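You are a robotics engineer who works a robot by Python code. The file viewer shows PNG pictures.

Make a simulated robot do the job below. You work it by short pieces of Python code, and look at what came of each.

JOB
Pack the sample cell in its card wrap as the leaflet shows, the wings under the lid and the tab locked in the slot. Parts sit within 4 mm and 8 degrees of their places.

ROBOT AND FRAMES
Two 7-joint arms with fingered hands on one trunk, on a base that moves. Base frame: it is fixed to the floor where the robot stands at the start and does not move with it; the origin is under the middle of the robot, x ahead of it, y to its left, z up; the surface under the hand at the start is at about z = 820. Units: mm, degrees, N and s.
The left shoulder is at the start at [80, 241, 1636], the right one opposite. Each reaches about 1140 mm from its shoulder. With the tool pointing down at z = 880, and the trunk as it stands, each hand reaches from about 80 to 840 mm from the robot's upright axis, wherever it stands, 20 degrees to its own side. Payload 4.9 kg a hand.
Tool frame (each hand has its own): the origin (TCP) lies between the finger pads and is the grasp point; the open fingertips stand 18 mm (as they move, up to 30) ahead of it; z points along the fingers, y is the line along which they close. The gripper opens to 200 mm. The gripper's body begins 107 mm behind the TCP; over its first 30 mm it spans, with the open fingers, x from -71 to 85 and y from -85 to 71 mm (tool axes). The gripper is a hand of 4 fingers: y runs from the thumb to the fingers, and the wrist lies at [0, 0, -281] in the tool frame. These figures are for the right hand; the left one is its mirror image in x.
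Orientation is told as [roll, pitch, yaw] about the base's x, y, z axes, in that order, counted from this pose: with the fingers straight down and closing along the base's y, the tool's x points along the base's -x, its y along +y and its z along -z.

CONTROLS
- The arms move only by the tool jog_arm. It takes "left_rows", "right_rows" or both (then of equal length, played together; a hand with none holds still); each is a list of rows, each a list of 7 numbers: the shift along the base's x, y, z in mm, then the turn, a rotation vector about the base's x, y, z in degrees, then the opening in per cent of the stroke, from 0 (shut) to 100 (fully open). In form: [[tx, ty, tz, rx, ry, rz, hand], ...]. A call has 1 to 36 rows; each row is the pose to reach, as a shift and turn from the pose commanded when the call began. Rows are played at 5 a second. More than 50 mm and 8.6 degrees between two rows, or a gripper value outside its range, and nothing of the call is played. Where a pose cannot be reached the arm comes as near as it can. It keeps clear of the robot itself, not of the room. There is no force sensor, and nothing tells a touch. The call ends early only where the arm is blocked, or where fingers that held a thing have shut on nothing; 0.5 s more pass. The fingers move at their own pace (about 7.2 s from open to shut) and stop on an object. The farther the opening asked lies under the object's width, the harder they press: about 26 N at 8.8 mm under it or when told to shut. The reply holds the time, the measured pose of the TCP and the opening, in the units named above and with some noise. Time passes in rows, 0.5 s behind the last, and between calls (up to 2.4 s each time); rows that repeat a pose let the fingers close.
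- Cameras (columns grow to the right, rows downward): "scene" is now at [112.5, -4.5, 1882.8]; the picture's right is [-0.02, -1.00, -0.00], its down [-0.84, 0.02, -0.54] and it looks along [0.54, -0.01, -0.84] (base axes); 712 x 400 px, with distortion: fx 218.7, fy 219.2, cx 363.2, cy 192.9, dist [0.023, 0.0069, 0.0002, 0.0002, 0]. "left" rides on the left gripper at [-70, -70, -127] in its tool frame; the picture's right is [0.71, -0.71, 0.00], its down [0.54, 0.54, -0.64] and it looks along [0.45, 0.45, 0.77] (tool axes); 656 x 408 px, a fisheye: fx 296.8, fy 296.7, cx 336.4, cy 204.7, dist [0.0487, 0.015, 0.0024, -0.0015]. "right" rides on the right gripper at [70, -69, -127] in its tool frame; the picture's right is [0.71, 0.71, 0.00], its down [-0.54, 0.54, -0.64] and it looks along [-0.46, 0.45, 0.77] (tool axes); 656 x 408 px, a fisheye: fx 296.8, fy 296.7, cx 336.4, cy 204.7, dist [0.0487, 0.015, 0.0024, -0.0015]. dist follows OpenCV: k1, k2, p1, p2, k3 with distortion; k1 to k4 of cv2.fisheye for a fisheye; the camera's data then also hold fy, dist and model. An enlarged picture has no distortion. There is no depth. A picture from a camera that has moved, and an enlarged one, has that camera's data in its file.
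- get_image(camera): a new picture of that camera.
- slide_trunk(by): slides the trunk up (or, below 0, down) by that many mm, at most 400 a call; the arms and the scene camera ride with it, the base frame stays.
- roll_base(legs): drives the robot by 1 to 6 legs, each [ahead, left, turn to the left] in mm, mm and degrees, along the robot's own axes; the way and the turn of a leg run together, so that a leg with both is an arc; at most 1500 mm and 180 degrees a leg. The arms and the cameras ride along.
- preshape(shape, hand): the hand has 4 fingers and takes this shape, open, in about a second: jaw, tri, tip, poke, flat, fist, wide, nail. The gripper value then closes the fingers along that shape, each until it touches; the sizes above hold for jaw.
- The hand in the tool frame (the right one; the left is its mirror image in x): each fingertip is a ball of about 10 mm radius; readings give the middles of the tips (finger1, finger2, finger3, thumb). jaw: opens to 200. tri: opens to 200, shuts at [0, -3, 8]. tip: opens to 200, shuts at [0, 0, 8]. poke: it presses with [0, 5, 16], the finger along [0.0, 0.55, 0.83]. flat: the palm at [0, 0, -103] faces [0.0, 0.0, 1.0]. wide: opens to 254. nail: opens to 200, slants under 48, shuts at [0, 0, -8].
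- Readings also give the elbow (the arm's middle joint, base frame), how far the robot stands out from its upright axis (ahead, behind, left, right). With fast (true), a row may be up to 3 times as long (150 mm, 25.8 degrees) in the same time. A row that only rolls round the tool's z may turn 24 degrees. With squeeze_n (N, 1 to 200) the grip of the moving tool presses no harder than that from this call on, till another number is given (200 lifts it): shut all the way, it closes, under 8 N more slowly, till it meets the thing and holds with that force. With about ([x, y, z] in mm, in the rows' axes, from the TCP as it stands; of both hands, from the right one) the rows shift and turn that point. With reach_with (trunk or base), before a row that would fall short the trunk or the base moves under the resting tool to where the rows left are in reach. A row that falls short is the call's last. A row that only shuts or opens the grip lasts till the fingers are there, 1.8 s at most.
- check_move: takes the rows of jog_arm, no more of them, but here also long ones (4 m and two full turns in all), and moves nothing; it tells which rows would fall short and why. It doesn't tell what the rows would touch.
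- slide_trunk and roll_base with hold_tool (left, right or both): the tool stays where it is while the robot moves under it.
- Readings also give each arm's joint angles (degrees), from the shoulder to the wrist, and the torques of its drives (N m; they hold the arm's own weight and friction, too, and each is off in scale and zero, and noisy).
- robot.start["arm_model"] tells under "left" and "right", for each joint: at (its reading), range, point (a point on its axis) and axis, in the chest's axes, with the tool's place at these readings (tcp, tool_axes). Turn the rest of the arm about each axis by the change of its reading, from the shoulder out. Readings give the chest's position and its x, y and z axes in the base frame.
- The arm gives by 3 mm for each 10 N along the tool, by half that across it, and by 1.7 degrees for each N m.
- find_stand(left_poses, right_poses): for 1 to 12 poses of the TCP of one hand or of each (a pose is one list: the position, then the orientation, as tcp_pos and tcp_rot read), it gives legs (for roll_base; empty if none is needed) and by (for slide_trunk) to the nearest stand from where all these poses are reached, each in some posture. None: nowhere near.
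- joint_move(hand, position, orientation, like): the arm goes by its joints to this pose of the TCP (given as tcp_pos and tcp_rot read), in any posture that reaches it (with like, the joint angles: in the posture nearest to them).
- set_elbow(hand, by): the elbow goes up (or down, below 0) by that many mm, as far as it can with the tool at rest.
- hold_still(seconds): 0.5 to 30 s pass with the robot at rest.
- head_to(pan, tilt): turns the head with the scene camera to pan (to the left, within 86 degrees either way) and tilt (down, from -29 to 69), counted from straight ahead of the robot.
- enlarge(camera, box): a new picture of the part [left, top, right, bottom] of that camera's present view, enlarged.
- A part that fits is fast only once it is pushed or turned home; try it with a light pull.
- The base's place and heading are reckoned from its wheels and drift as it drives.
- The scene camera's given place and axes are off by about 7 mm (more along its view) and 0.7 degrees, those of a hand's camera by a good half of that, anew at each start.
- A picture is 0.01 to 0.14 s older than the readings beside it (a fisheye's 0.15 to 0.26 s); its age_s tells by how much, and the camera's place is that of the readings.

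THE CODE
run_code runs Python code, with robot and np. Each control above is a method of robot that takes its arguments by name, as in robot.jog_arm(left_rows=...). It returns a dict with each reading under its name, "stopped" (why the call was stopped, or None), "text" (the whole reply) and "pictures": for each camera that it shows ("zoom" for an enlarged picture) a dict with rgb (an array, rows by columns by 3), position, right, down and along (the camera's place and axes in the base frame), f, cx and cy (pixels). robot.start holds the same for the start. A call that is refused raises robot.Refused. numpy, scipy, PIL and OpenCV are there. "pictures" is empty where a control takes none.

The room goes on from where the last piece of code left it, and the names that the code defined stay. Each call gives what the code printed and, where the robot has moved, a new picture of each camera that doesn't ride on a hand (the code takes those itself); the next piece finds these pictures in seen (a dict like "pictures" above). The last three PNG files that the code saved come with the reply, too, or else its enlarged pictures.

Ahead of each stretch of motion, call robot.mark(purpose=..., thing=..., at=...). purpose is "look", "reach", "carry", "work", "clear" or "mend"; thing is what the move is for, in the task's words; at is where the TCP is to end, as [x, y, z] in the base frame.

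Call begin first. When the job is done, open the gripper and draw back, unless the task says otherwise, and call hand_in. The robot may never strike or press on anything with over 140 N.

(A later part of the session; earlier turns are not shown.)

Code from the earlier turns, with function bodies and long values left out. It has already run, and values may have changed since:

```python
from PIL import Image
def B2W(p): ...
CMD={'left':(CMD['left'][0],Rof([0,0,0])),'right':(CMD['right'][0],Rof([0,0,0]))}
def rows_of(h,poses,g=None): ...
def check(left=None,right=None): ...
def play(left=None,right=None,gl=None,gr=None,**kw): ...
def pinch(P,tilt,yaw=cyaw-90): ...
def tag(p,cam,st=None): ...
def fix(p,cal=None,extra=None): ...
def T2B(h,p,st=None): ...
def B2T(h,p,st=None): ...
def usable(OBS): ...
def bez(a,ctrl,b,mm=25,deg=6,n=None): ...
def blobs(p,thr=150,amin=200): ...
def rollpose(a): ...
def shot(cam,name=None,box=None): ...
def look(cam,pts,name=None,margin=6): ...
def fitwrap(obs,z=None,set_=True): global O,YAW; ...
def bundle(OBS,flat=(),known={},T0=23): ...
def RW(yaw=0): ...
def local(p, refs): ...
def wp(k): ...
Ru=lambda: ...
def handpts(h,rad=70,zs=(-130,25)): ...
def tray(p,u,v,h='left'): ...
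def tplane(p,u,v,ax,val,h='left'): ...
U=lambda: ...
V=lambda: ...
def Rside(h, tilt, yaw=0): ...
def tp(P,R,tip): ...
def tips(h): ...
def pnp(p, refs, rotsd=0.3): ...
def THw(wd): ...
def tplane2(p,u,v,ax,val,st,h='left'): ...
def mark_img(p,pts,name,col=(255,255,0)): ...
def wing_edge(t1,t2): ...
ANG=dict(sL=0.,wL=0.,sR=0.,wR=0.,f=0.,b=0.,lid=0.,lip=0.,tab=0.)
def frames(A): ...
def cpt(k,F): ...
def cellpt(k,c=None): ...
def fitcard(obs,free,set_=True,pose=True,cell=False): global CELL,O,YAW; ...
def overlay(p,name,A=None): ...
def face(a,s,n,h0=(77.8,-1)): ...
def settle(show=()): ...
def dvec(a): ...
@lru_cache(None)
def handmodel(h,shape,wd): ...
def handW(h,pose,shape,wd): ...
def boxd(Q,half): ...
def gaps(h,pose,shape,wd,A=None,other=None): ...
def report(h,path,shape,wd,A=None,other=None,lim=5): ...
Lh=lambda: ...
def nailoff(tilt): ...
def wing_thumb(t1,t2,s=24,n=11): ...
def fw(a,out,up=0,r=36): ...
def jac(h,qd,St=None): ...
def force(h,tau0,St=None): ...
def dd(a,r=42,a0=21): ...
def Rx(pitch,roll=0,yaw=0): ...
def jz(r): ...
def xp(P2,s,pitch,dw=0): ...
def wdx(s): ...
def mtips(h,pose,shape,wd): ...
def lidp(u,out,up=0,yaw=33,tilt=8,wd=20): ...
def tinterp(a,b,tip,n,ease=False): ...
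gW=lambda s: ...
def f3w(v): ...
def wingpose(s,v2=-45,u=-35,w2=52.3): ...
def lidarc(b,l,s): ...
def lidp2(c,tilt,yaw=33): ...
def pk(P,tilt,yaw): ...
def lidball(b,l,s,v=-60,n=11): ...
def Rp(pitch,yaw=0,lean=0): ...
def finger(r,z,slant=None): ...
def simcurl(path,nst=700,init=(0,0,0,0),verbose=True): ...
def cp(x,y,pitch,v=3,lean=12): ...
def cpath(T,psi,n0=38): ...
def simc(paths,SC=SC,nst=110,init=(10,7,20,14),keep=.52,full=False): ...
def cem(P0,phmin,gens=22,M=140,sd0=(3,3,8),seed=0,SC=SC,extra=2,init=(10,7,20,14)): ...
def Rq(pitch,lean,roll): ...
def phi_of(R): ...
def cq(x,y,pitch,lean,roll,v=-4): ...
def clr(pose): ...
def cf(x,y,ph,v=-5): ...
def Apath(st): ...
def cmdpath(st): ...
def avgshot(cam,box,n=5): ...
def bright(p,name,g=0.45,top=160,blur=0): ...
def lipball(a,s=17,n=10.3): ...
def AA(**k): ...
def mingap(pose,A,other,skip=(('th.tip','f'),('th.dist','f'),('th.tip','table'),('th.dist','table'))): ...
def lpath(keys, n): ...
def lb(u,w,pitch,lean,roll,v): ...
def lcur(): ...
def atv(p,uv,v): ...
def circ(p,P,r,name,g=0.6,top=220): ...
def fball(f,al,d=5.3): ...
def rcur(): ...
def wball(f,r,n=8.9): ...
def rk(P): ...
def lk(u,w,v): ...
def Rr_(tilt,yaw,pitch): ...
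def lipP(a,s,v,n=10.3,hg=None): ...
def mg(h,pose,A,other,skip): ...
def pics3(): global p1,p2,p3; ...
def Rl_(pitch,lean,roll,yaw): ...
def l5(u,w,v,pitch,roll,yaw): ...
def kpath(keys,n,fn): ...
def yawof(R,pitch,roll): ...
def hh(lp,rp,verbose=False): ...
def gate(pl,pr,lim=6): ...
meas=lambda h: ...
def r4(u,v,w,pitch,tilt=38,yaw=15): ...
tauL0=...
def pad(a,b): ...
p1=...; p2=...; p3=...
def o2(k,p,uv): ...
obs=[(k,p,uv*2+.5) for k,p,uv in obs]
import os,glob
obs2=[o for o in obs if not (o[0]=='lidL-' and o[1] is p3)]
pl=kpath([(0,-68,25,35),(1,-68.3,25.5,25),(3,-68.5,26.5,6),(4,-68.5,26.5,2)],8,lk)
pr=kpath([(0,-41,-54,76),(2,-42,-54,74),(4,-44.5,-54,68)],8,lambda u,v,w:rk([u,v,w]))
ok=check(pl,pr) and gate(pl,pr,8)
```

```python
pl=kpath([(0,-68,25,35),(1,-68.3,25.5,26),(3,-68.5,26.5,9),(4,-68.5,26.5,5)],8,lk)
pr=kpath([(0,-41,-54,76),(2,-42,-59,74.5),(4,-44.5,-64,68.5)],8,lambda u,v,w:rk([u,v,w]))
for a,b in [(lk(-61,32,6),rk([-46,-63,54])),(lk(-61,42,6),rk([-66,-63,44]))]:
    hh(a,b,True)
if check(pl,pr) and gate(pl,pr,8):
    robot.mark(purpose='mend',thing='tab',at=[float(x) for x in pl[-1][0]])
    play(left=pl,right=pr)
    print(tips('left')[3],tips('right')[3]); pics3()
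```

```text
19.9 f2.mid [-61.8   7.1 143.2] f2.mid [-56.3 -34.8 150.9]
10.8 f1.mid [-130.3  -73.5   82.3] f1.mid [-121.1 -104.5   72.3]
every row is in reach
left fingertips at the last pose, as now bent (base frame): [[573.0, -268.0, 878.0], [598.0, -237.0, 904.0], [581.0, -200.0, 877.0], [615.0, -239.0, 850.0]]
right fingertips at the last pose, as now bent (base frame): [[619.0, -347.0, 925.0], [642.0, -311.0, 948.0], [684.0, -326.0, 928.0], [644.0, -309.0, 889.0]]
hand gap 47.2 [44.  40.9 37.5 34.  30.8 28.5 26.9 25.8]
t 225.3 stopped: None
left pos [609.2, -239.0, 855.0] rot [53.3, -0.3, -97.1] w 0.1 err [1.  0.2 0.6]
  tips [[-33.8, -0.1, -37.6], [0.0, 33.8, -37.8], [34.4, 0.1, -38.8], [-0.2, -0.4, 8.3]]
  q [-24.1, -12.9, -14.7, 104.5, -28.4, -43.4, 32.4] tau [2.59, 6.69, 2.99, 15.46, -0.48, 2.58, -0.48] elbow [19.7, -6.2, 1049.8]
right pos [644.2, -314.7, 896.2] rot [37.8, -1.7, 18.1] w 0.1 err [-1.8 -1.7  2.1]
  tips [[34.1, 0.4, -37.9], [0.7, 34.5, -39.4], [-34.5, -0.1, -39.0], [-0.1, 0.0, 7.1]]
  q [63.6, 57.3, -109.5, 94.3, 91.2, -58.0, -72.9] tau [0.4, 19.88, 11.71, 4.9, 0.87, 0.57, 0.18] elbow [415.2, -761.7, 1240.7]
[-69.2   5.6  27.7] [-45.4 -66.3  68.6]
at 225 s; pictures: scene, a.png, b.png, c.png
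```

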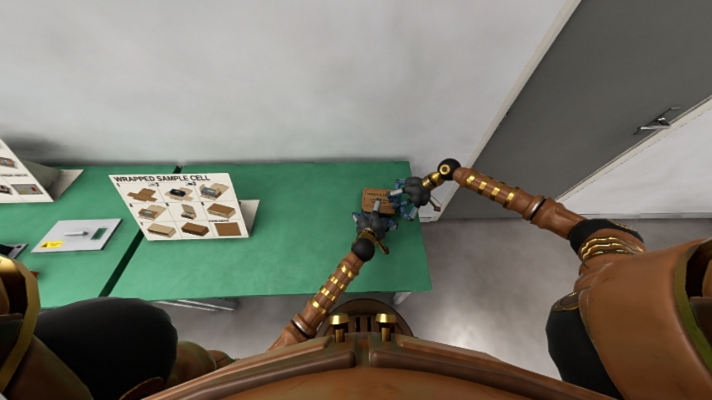

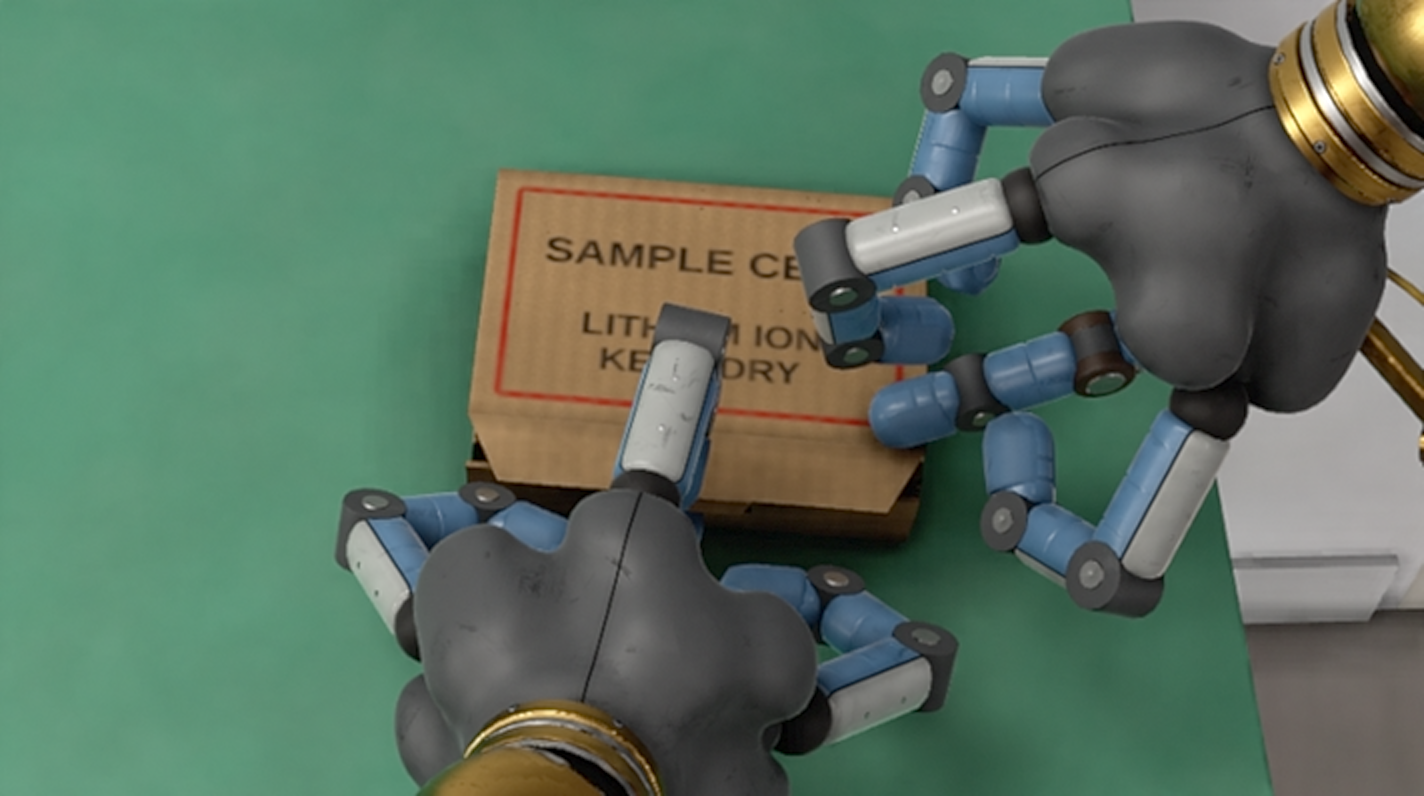

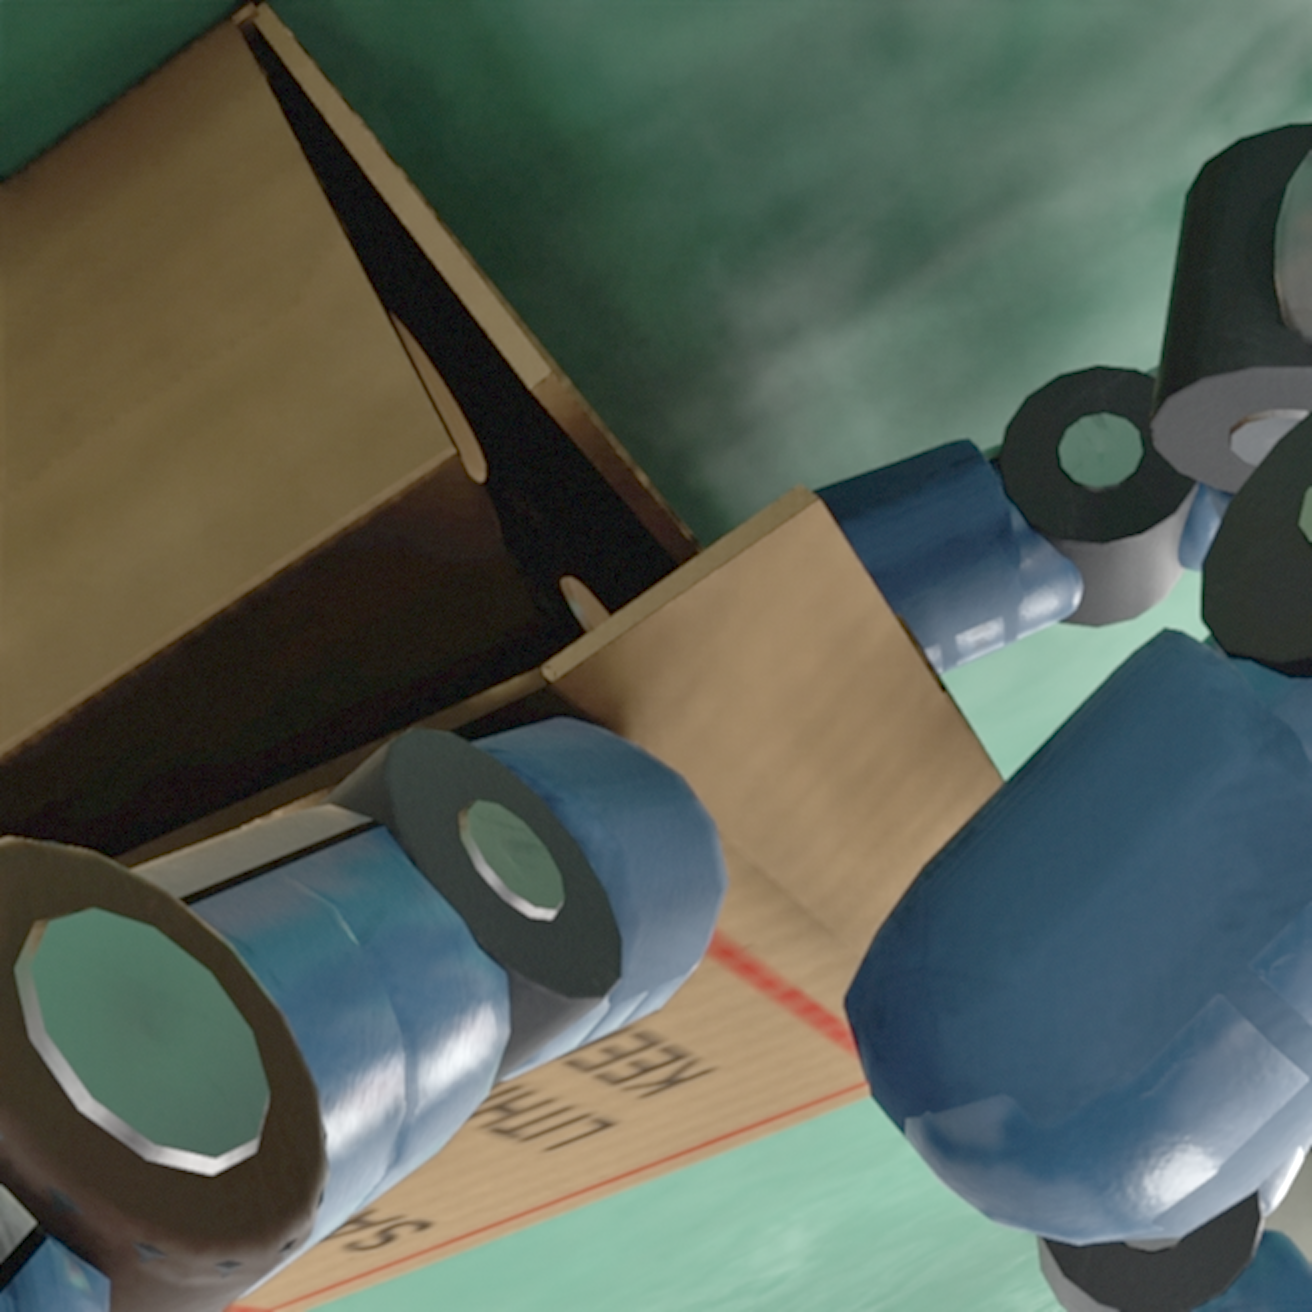

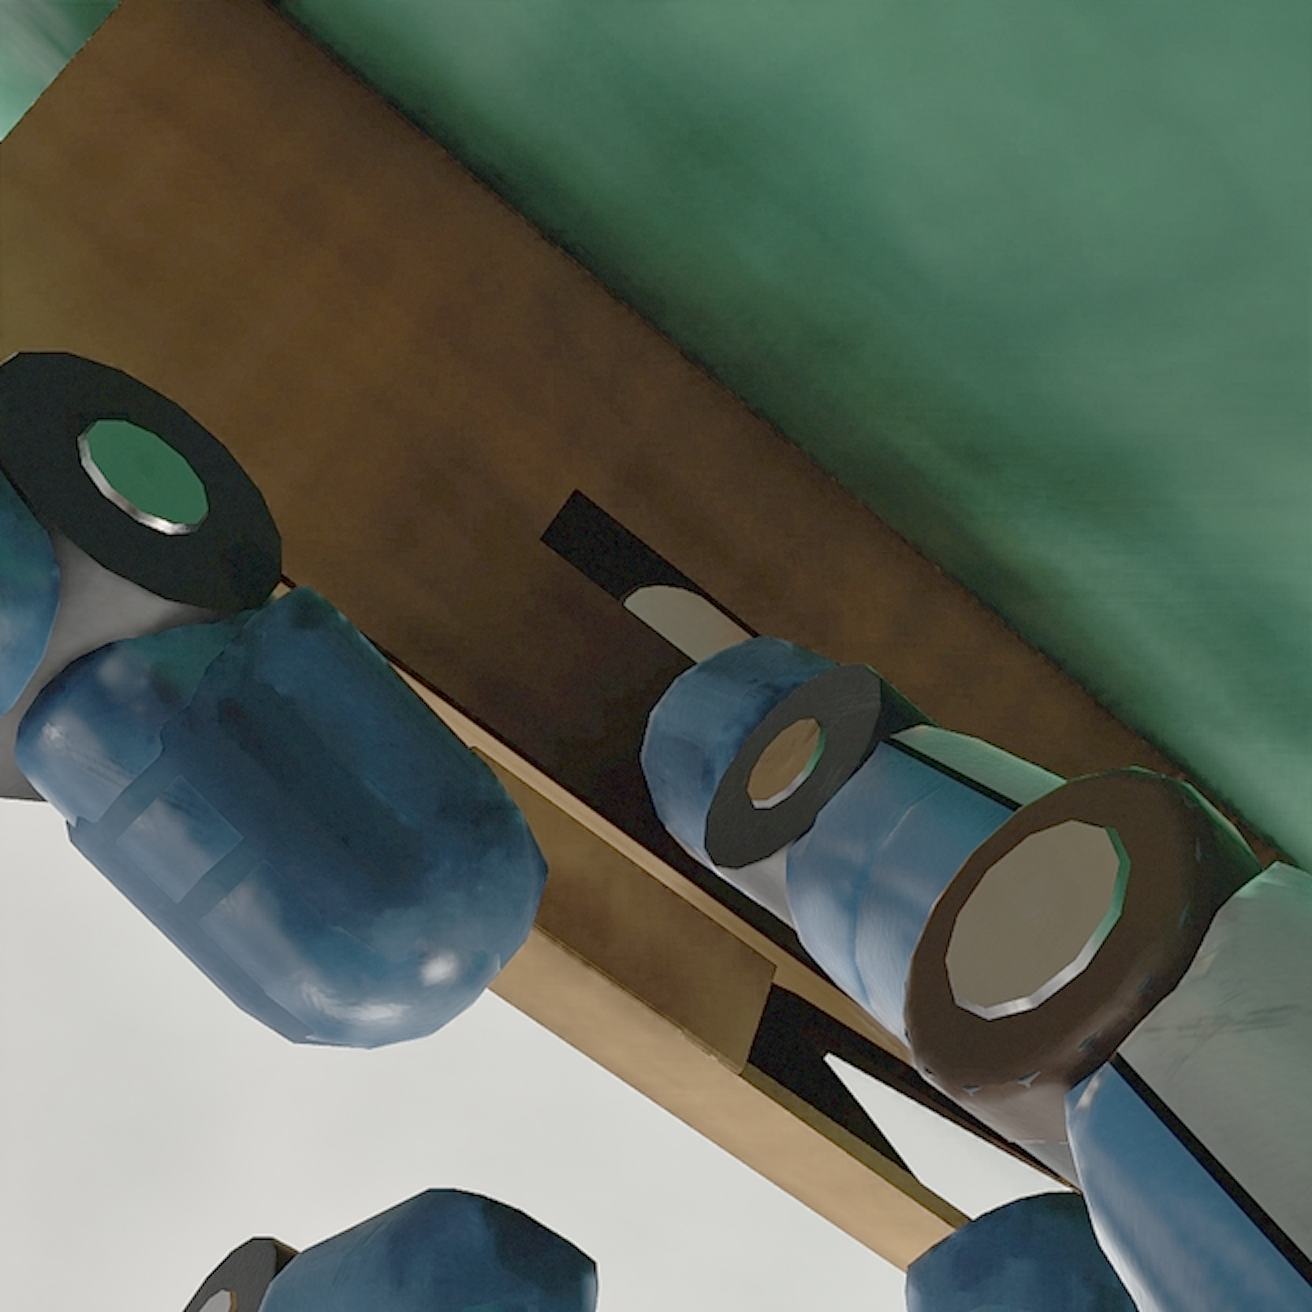

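```python
obs=[('tabL-',p3,(776,967)),('tabL0-',p3,(741,1073)),('tabR-',p3,(471,748)),('slot2-',p3,(578,490)),('slot1-',p3,(541,538)),
('bFR.',p2,(251,14)),('fR.',p2,(541,378)),('lidR.',p2,(549,672)),('lipR.',p2,(811,494)),('tabR-',p2,(905,618)),('tabR0-',p2,(944,690)),
('lidL-',p1,(468,412)),('lidR-',p1,(925,452)),('lipR-',p1,(891,512)),('lipL-',p1,(493,481)),('fL.',p1,(467,463)),('fR.',p1,(920,503)),('backL-',p1,(499,170))]
fitcard(obs,['f','b','lid','lip','tab'],set_=False)
fitcard(obs,['f','b','lid','lip','tab'],set_=True,pose=False)
F=frames(ANG)
for k in ['lidR.','lipR.','tabR.','fR.']: print(k,cpt(k,F))
```

```text
pose d [-2.4 -0.  -0.1] cell [ 3.6  0.2 -0.3] {'f': (81.2, 0.5), 'b': (81.7, 0.5), 'lid': (89.7, 0.6), 'lip': (27.0, 1.1), 'tab': (75.6, 2.5)} cam shifts {('left', 225.3): array([ 0.1,  0.4, -2.2]), ('right', 225.3): array([ 1.8,  3.2, -1.2]), ('scene', 225.3): array([-0.3, -0.5, -0.2])} worst lidR- 2.3
pose d [-0.  0. -0.] cell [ 3.6  0.2 -0.3] {'f': (80.3, 0.5), 'b': (82.4, 0.4), 'lid': (89.0, 0.5), 'lip': (26.7, 1.1), 'tab': (76.9, 2.4)} cam shifts {('left', 225.3): array([-1.1,  0.6, -2.3]), ('right', 225.3): array([-0.2,  3.5, -1.2]), ('scene', 225.3): array([-1.4, -0.5, -0.8])} worst lidR- 2.8
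lidR. [-50.9 -77.5  60.3]
lipR. [-72.6 -65.6  53.1]
tabR. [-71.8 -17.2  44. ]
fR. [-60.4 -77.1  41. ]
at 225 s; pictures: none, as the robot has not moved
```

```python
pl=kpath([(0,-68.5,26.5,5),(1,-68.7,28,5),(2,-66.8,29.5,5.3),(3,-63,32,6)],9,lk)
pr=kpath([(0,-44.5,-64,68.5),(1,-45,-64,61),(2,-45.7,-64,57),(3,-47,-63.5,52.5)],9,lambda u,v,w:rk([u,v,w]))
if check(pl,pr) and gate(pl,pr,8):
    robot.mark(purpose='work',thing='tab',at=[float(x) for x in pl[-1][0]])
    play(left=pl,right=pr)
    print(tips('left')[3],tips('right')[3]); pics3()
```

```text
every row is in reach
left fingertips at the last pose, as now bent (base frame): [[578.0, -267.0, 883.0], [604.0, -235.0, 910.0], [587.0, -199.0, 883.0], [620.0, -238.0, 855.0]]
right fingertips at the last pose, as now bent (base frame): [[616.0, -346.0, 909.0], [640.0, -310.0, 932.0], [681.0, -326.0, 912.0], [641.0, -309.0, 873.0]]
hand gap 25.8 [25.2 24.5 24.  23.5 23.  22.5 21.9 21.  20.3]
t 227.7 stopped: None
left pos [613.4, -236.9, 859.8] rot [53.2, -0.3, -97.2] w 0.1 err [-0.2  1.1 -0.1]
  tips [[-33.8, -0.1, -37.6], [0.0, 33.8, -37.8], [34.4, 0.1, -38.8], [0.1, -2.2, 9.0]]
  q [-24.1, -12.4, -14.4, 104.6, -27.4, -43.8, 31.5] tau [3.49, 7.28, 4.43, 16.96, -1.58, 2.99, -0.49] elbow [22.5, -8.7, 1050.2]
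right pos [642.4, -315.3, 882.3] rot [37.9, -1.8, 18.1] w 0.1 err [-1.  -2.7  4.2]
  tips [[34.1, 0.4, -37.9], [0.7, 34.5, -39.4], [-34.5, -0.1, -39.0], [-0.1, 0.6, 7.6]]
  q [63.6, 56.1, -110.0, 92.8, 90.7, -57.6, -74.3] tau [0.45, 17.8, 9.32, 3.43, 0.51, 0.18, 0.07] elbow [409.0, -757.5, 1234.0]
[-65.4   7.8  30.6] [-47.4 -66.   54.7]
at 228 s; pictures: scene, a.png, b.png, c.png
```

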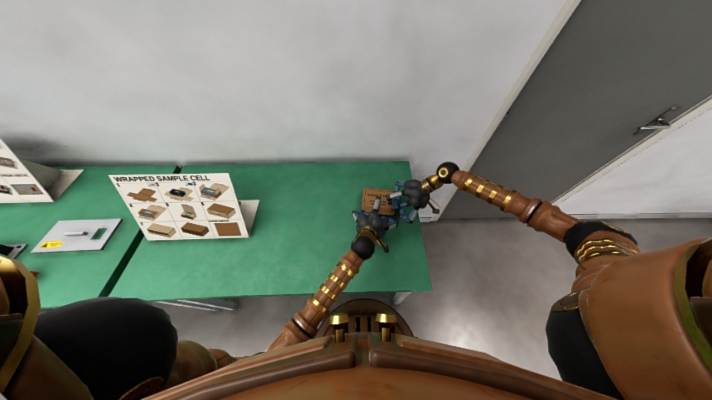

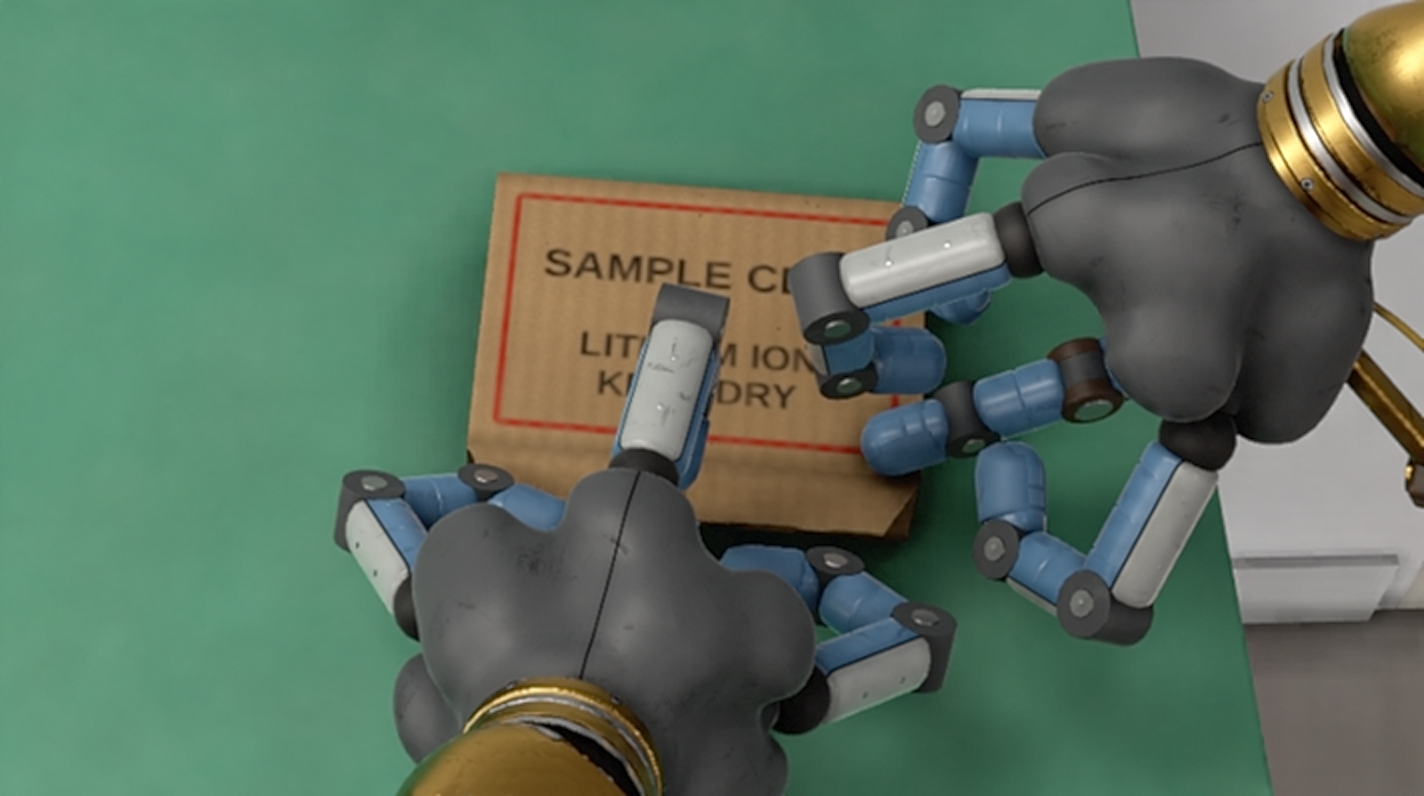

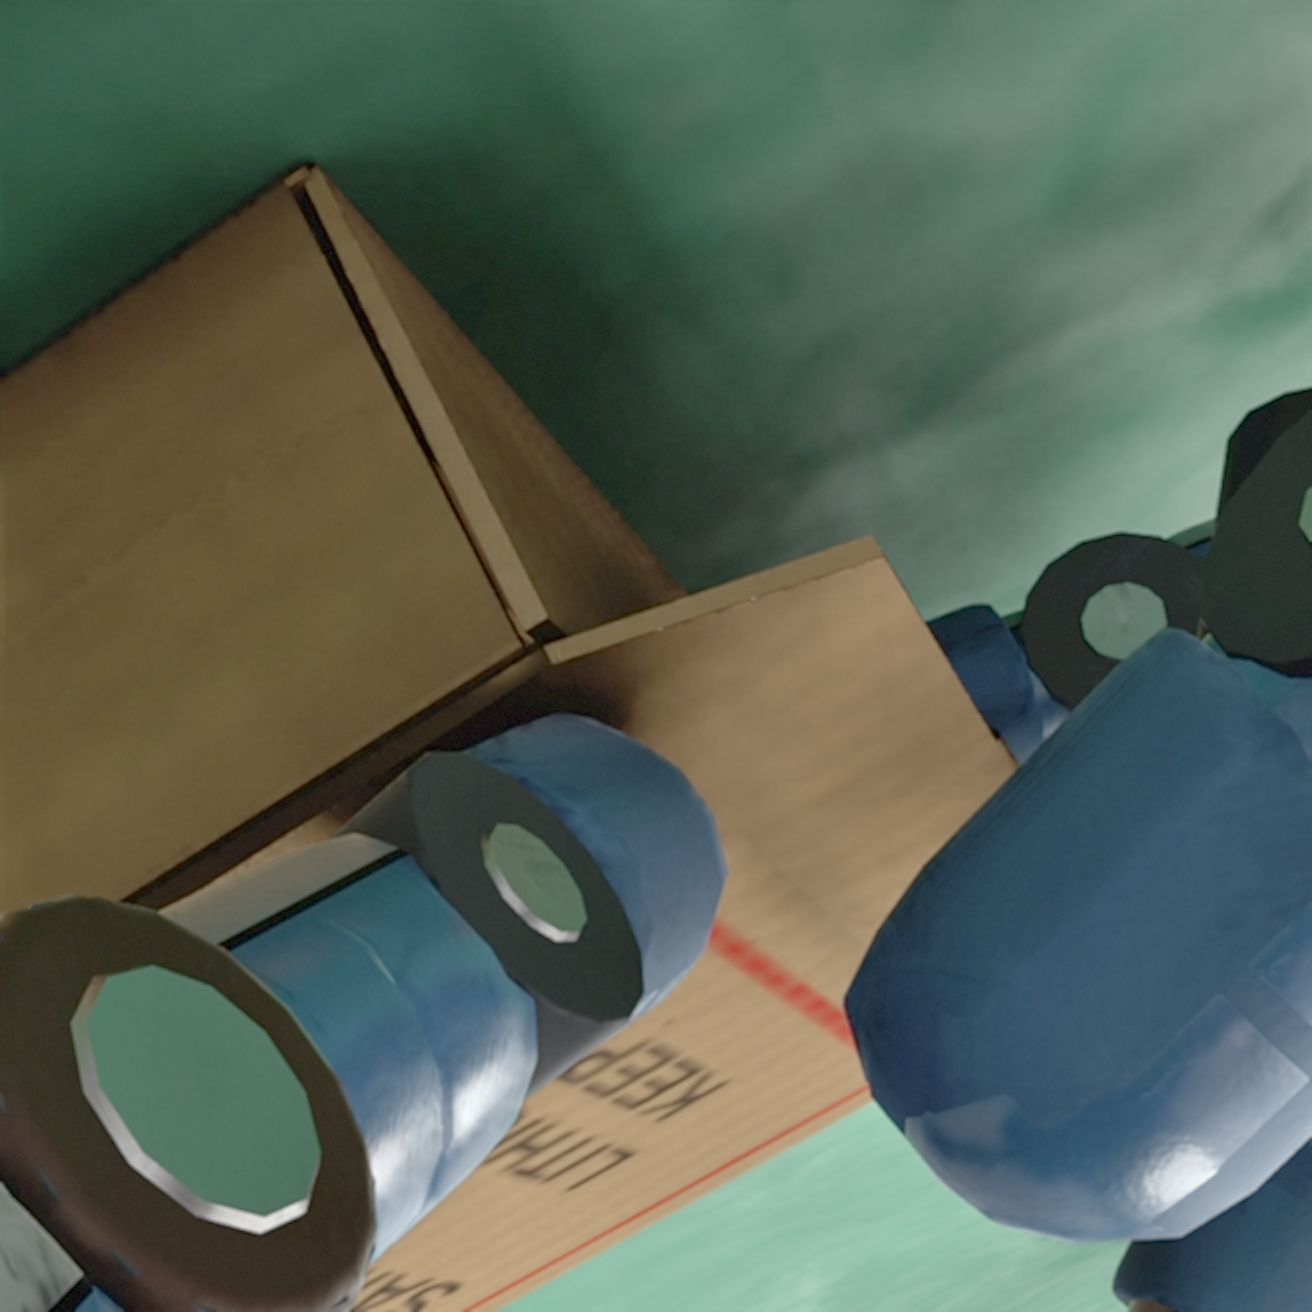

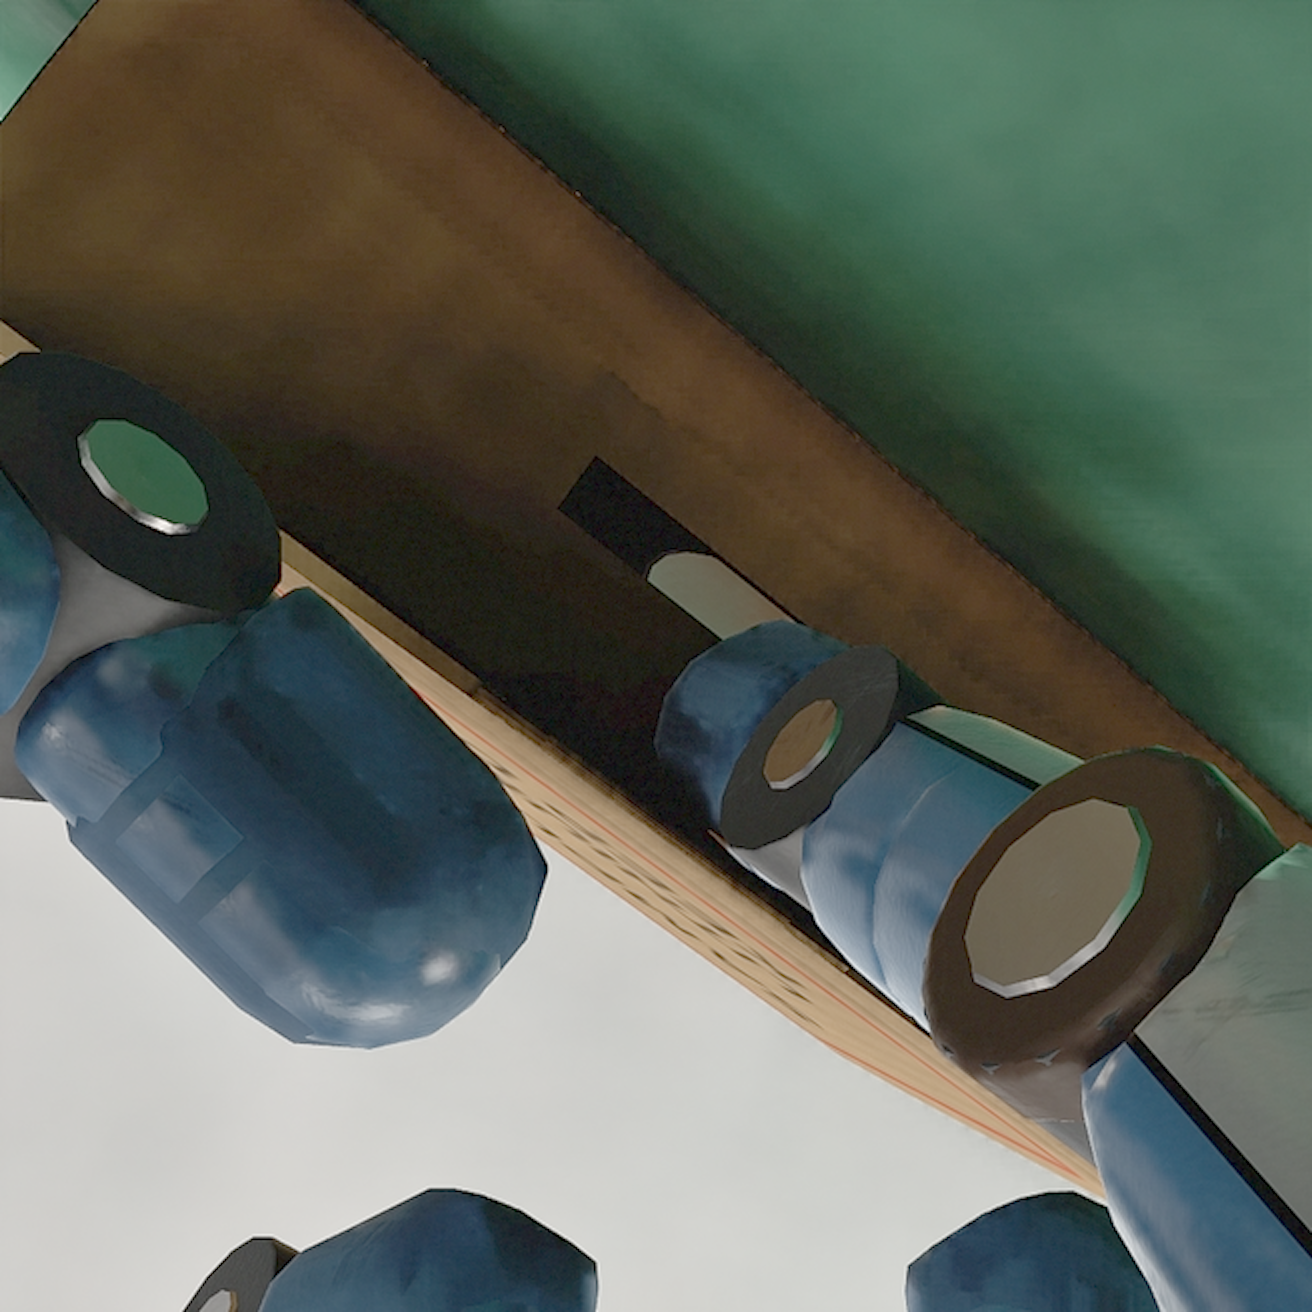

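```python
p4=avgshot('left',[283,155,358,230],8); bright(p4,'a.png',g=.55,top=60,blur=.8)
p5=avgshot('right',[360,130,428,198],6); bright(p5,'b.png',g=.5,top=200)
obs=[('slot2-',p3,(597,457)),('slot1-',p3,(558,508)),('tabR0.',p3,(476,688)),
('bFR.',p2,(305,175)),('fR.',p2,(535,623)),('lidR.',p2,(548,654)),('lipR.',p2,(878,546)),
('lidR-',p1,(919,484)),('lipR-',p1,(883,535)),('backL-',p1,(498,173)),('lidL-',p1,(468,442))]
fitcard(obs,['f','b','lid','lip'],set_=False)
fitcard(obs,['f','b','lid','lip'],set_=True,pose=False)
F=frames(ANG)
for k in ['lidR.','lipR.','fR.']: print(k,cpt(k,F))
print(force('left',tauL0))
```

```text
pose d [-2.7 -0.  -0.3] cell [ 3.6  0.2 -0.3] {'f': (89.9, 0.6), 'b': (83.3, 0.5), 'lid': (97.0, 0.5), 'lip': (-2.1, 1.2)} cam shifts {('left', 227.7): array([-0.4,  0.5, -1.9]), ('right', 227.7): array([ 1.4,  2.8, -1.4]), ('scene', 227.7): array([-0.2, -0.5, -0.2])} worst fR. 2.5
pose d [-0.  0. -0.] cell [ 3.6  0.2 -0.3] {'f': (89.1, 0.6), 'b': (84.3, 0.4), 'lid': (96.2, 0.5), 'lip': (-2.7, 1.2)} cam shifts {('left', 227.7): array([-0.8,  0.9, -2.3]), ('right', 227.7): array([-1.1,  3.2, -1.5]), ('scene', 227.7): array([-1.2, -0.4, -0.8])} worst lidR- 2.8
lidR. [-53.6 -77.5  43.1]
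lipR. [-76.4 -65.6  44. ]
fR. [-53.9 -77.1  41.6]
(array([3.1, 1.7, 4.4]), array([-0.4, -0.7,  0.6, -0.1,  0. ,  0.4, -0. ]))
at 228 s; pictures: a.png, b.png
```

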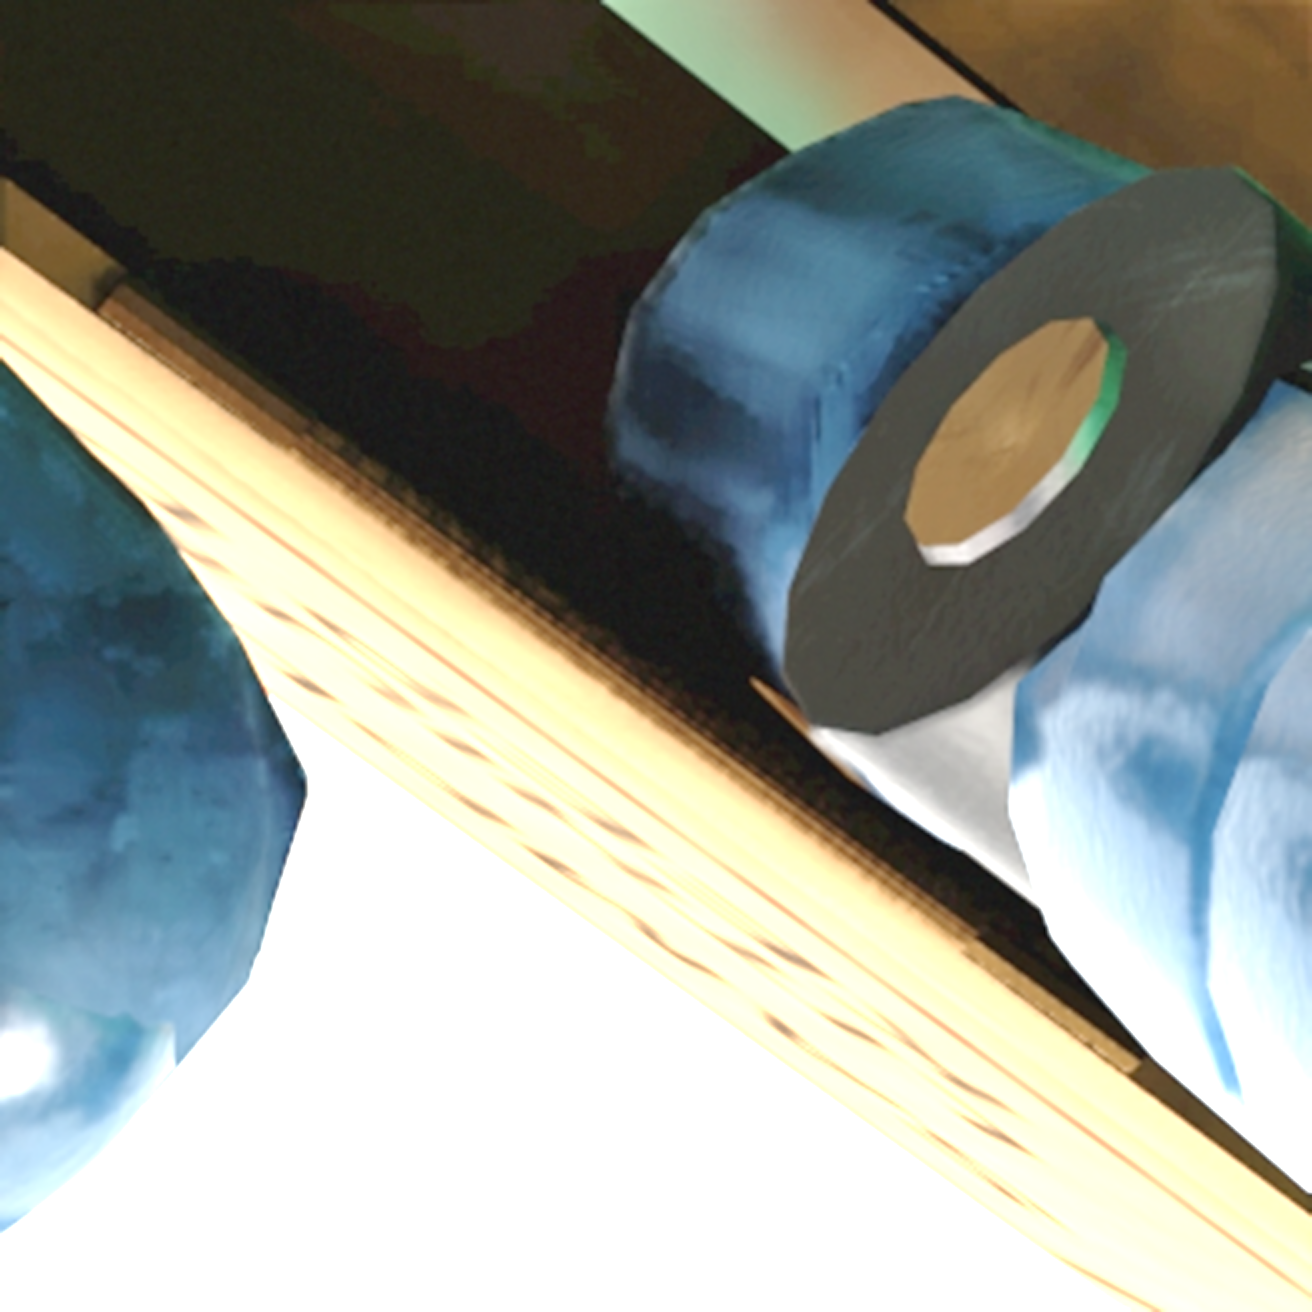

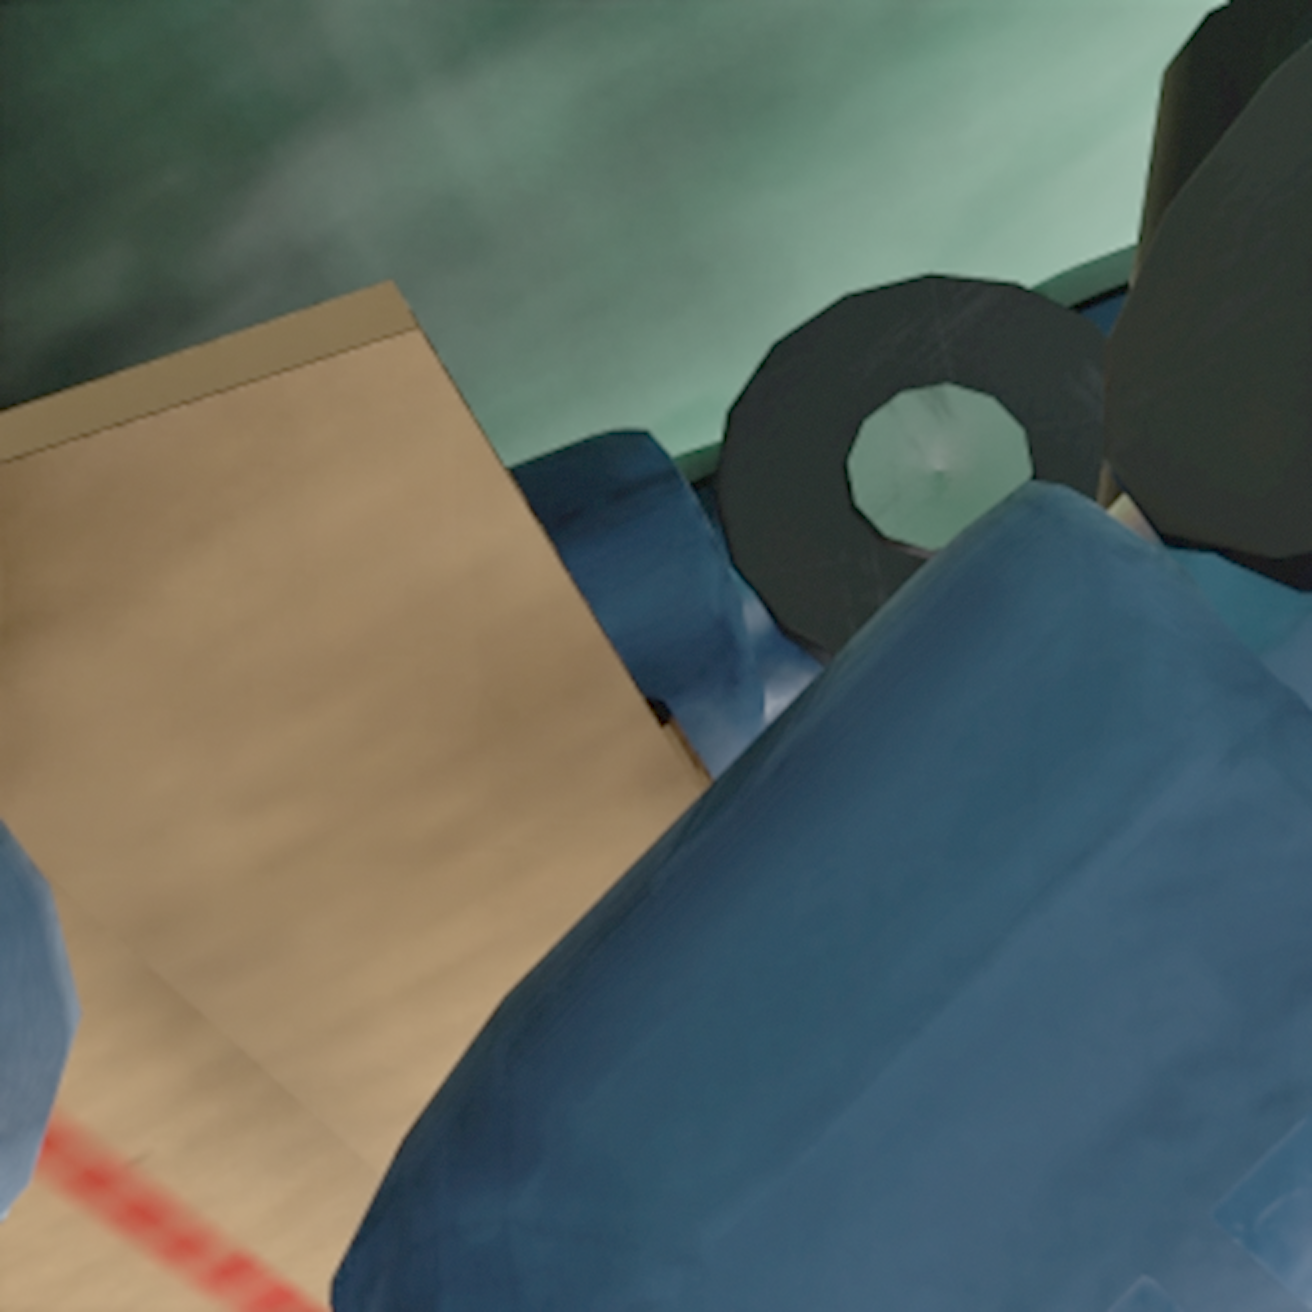

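```python
pl=kpath([(0,-63,32,6),(1,-63,32,6),(2.4,-63,32,6),(4,-62.5,37.5,6),(4.6,-62.5,38,6)],11,lk)
pr=kpath([(0,-47,-63.5,52.5),(.8,-52,-63,56.5),(2.4,-65.5,-62,56),(4,-66.5,-62,48),(4.6,-66.5,-62,47.5)],11,lambda u,v,w:rk([u,v,w]))
if check(pl,pr) and gate(pl,pr,8):
    robot.mark(purpose='work',thing='tab',at=[float(x) for x in pr[-1][0]])
    play(left=pl,right=pr)
    print(tips('left')[3],tips('right')[3]); pics3()
    p4=avgshot('left',[283,155,358,230],8); bright(p4,'a.png',g=.55,top=60,blur=.8)
```

```text
every row is in reach
left fingertips at the last pose, as now bent (base frame): [[579.0, -267.0, 889.0], [604.0, -235.0, 916.0], [587.0, -199.0, 889.0], [620.0, -238.0, 859.0]]
right fingertips at the last pose, as now bent (base frame): [[597.0, -346.0, 904.0], [620.0, -310.0, 927.0], [662.0, -325.0, 907.0], [622.0, -308.0, 868.0]]
hand gap 20.3 [20.2 18.7 16.1 13.  10.8 10.   9.   8.2  8.2  8.3  8.5]
t 230.5 stopped: None
left pos [615.3, -235.5, 862.2] rot [53.1, -0.2, -97.0] w 0.1 err [ 1.2  2.4 -3.7]
  tips [[-33.8, -0.1, -37.6], [0.0, 33.8, -37.8], [34.4, 0.1, -38.8], [0.2, -3.2, 10.4]]
  q [-24.1, -12.3, -14.3, 105.2, -27.2, -44.5, 31.1] tau [1.88, 11.94, 0.52, 22.67, -1.47, 6.15, -0.46] elbow [25.5, -8.3, 1051.0]
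right pos [623.1, -312.7, 877.2] rot [37.9, -1.8, 18.1] w 0.1 err [-0.8 -0.5  4.1]
  tips [[34.1, 0.4, -37.9], [0.7, 34.5, -39.4], [-34.5, -0.1, -39.0], [0.7, 2.3, 5.9]]
  q [65.4, 56.2, -112.4, 95.5, 89.4, -56.3, -72.9] tau [0.03, 16.55, 7.77, 3.63, 0.27, 0.39, 0.09] elbow [400.8, -765.6, 1232.4]
[-62.9   9.1  31.4] [-67.5 -62.3  51.9]
at 231 s; pictures: scene, b.png, c.png, a.png
```

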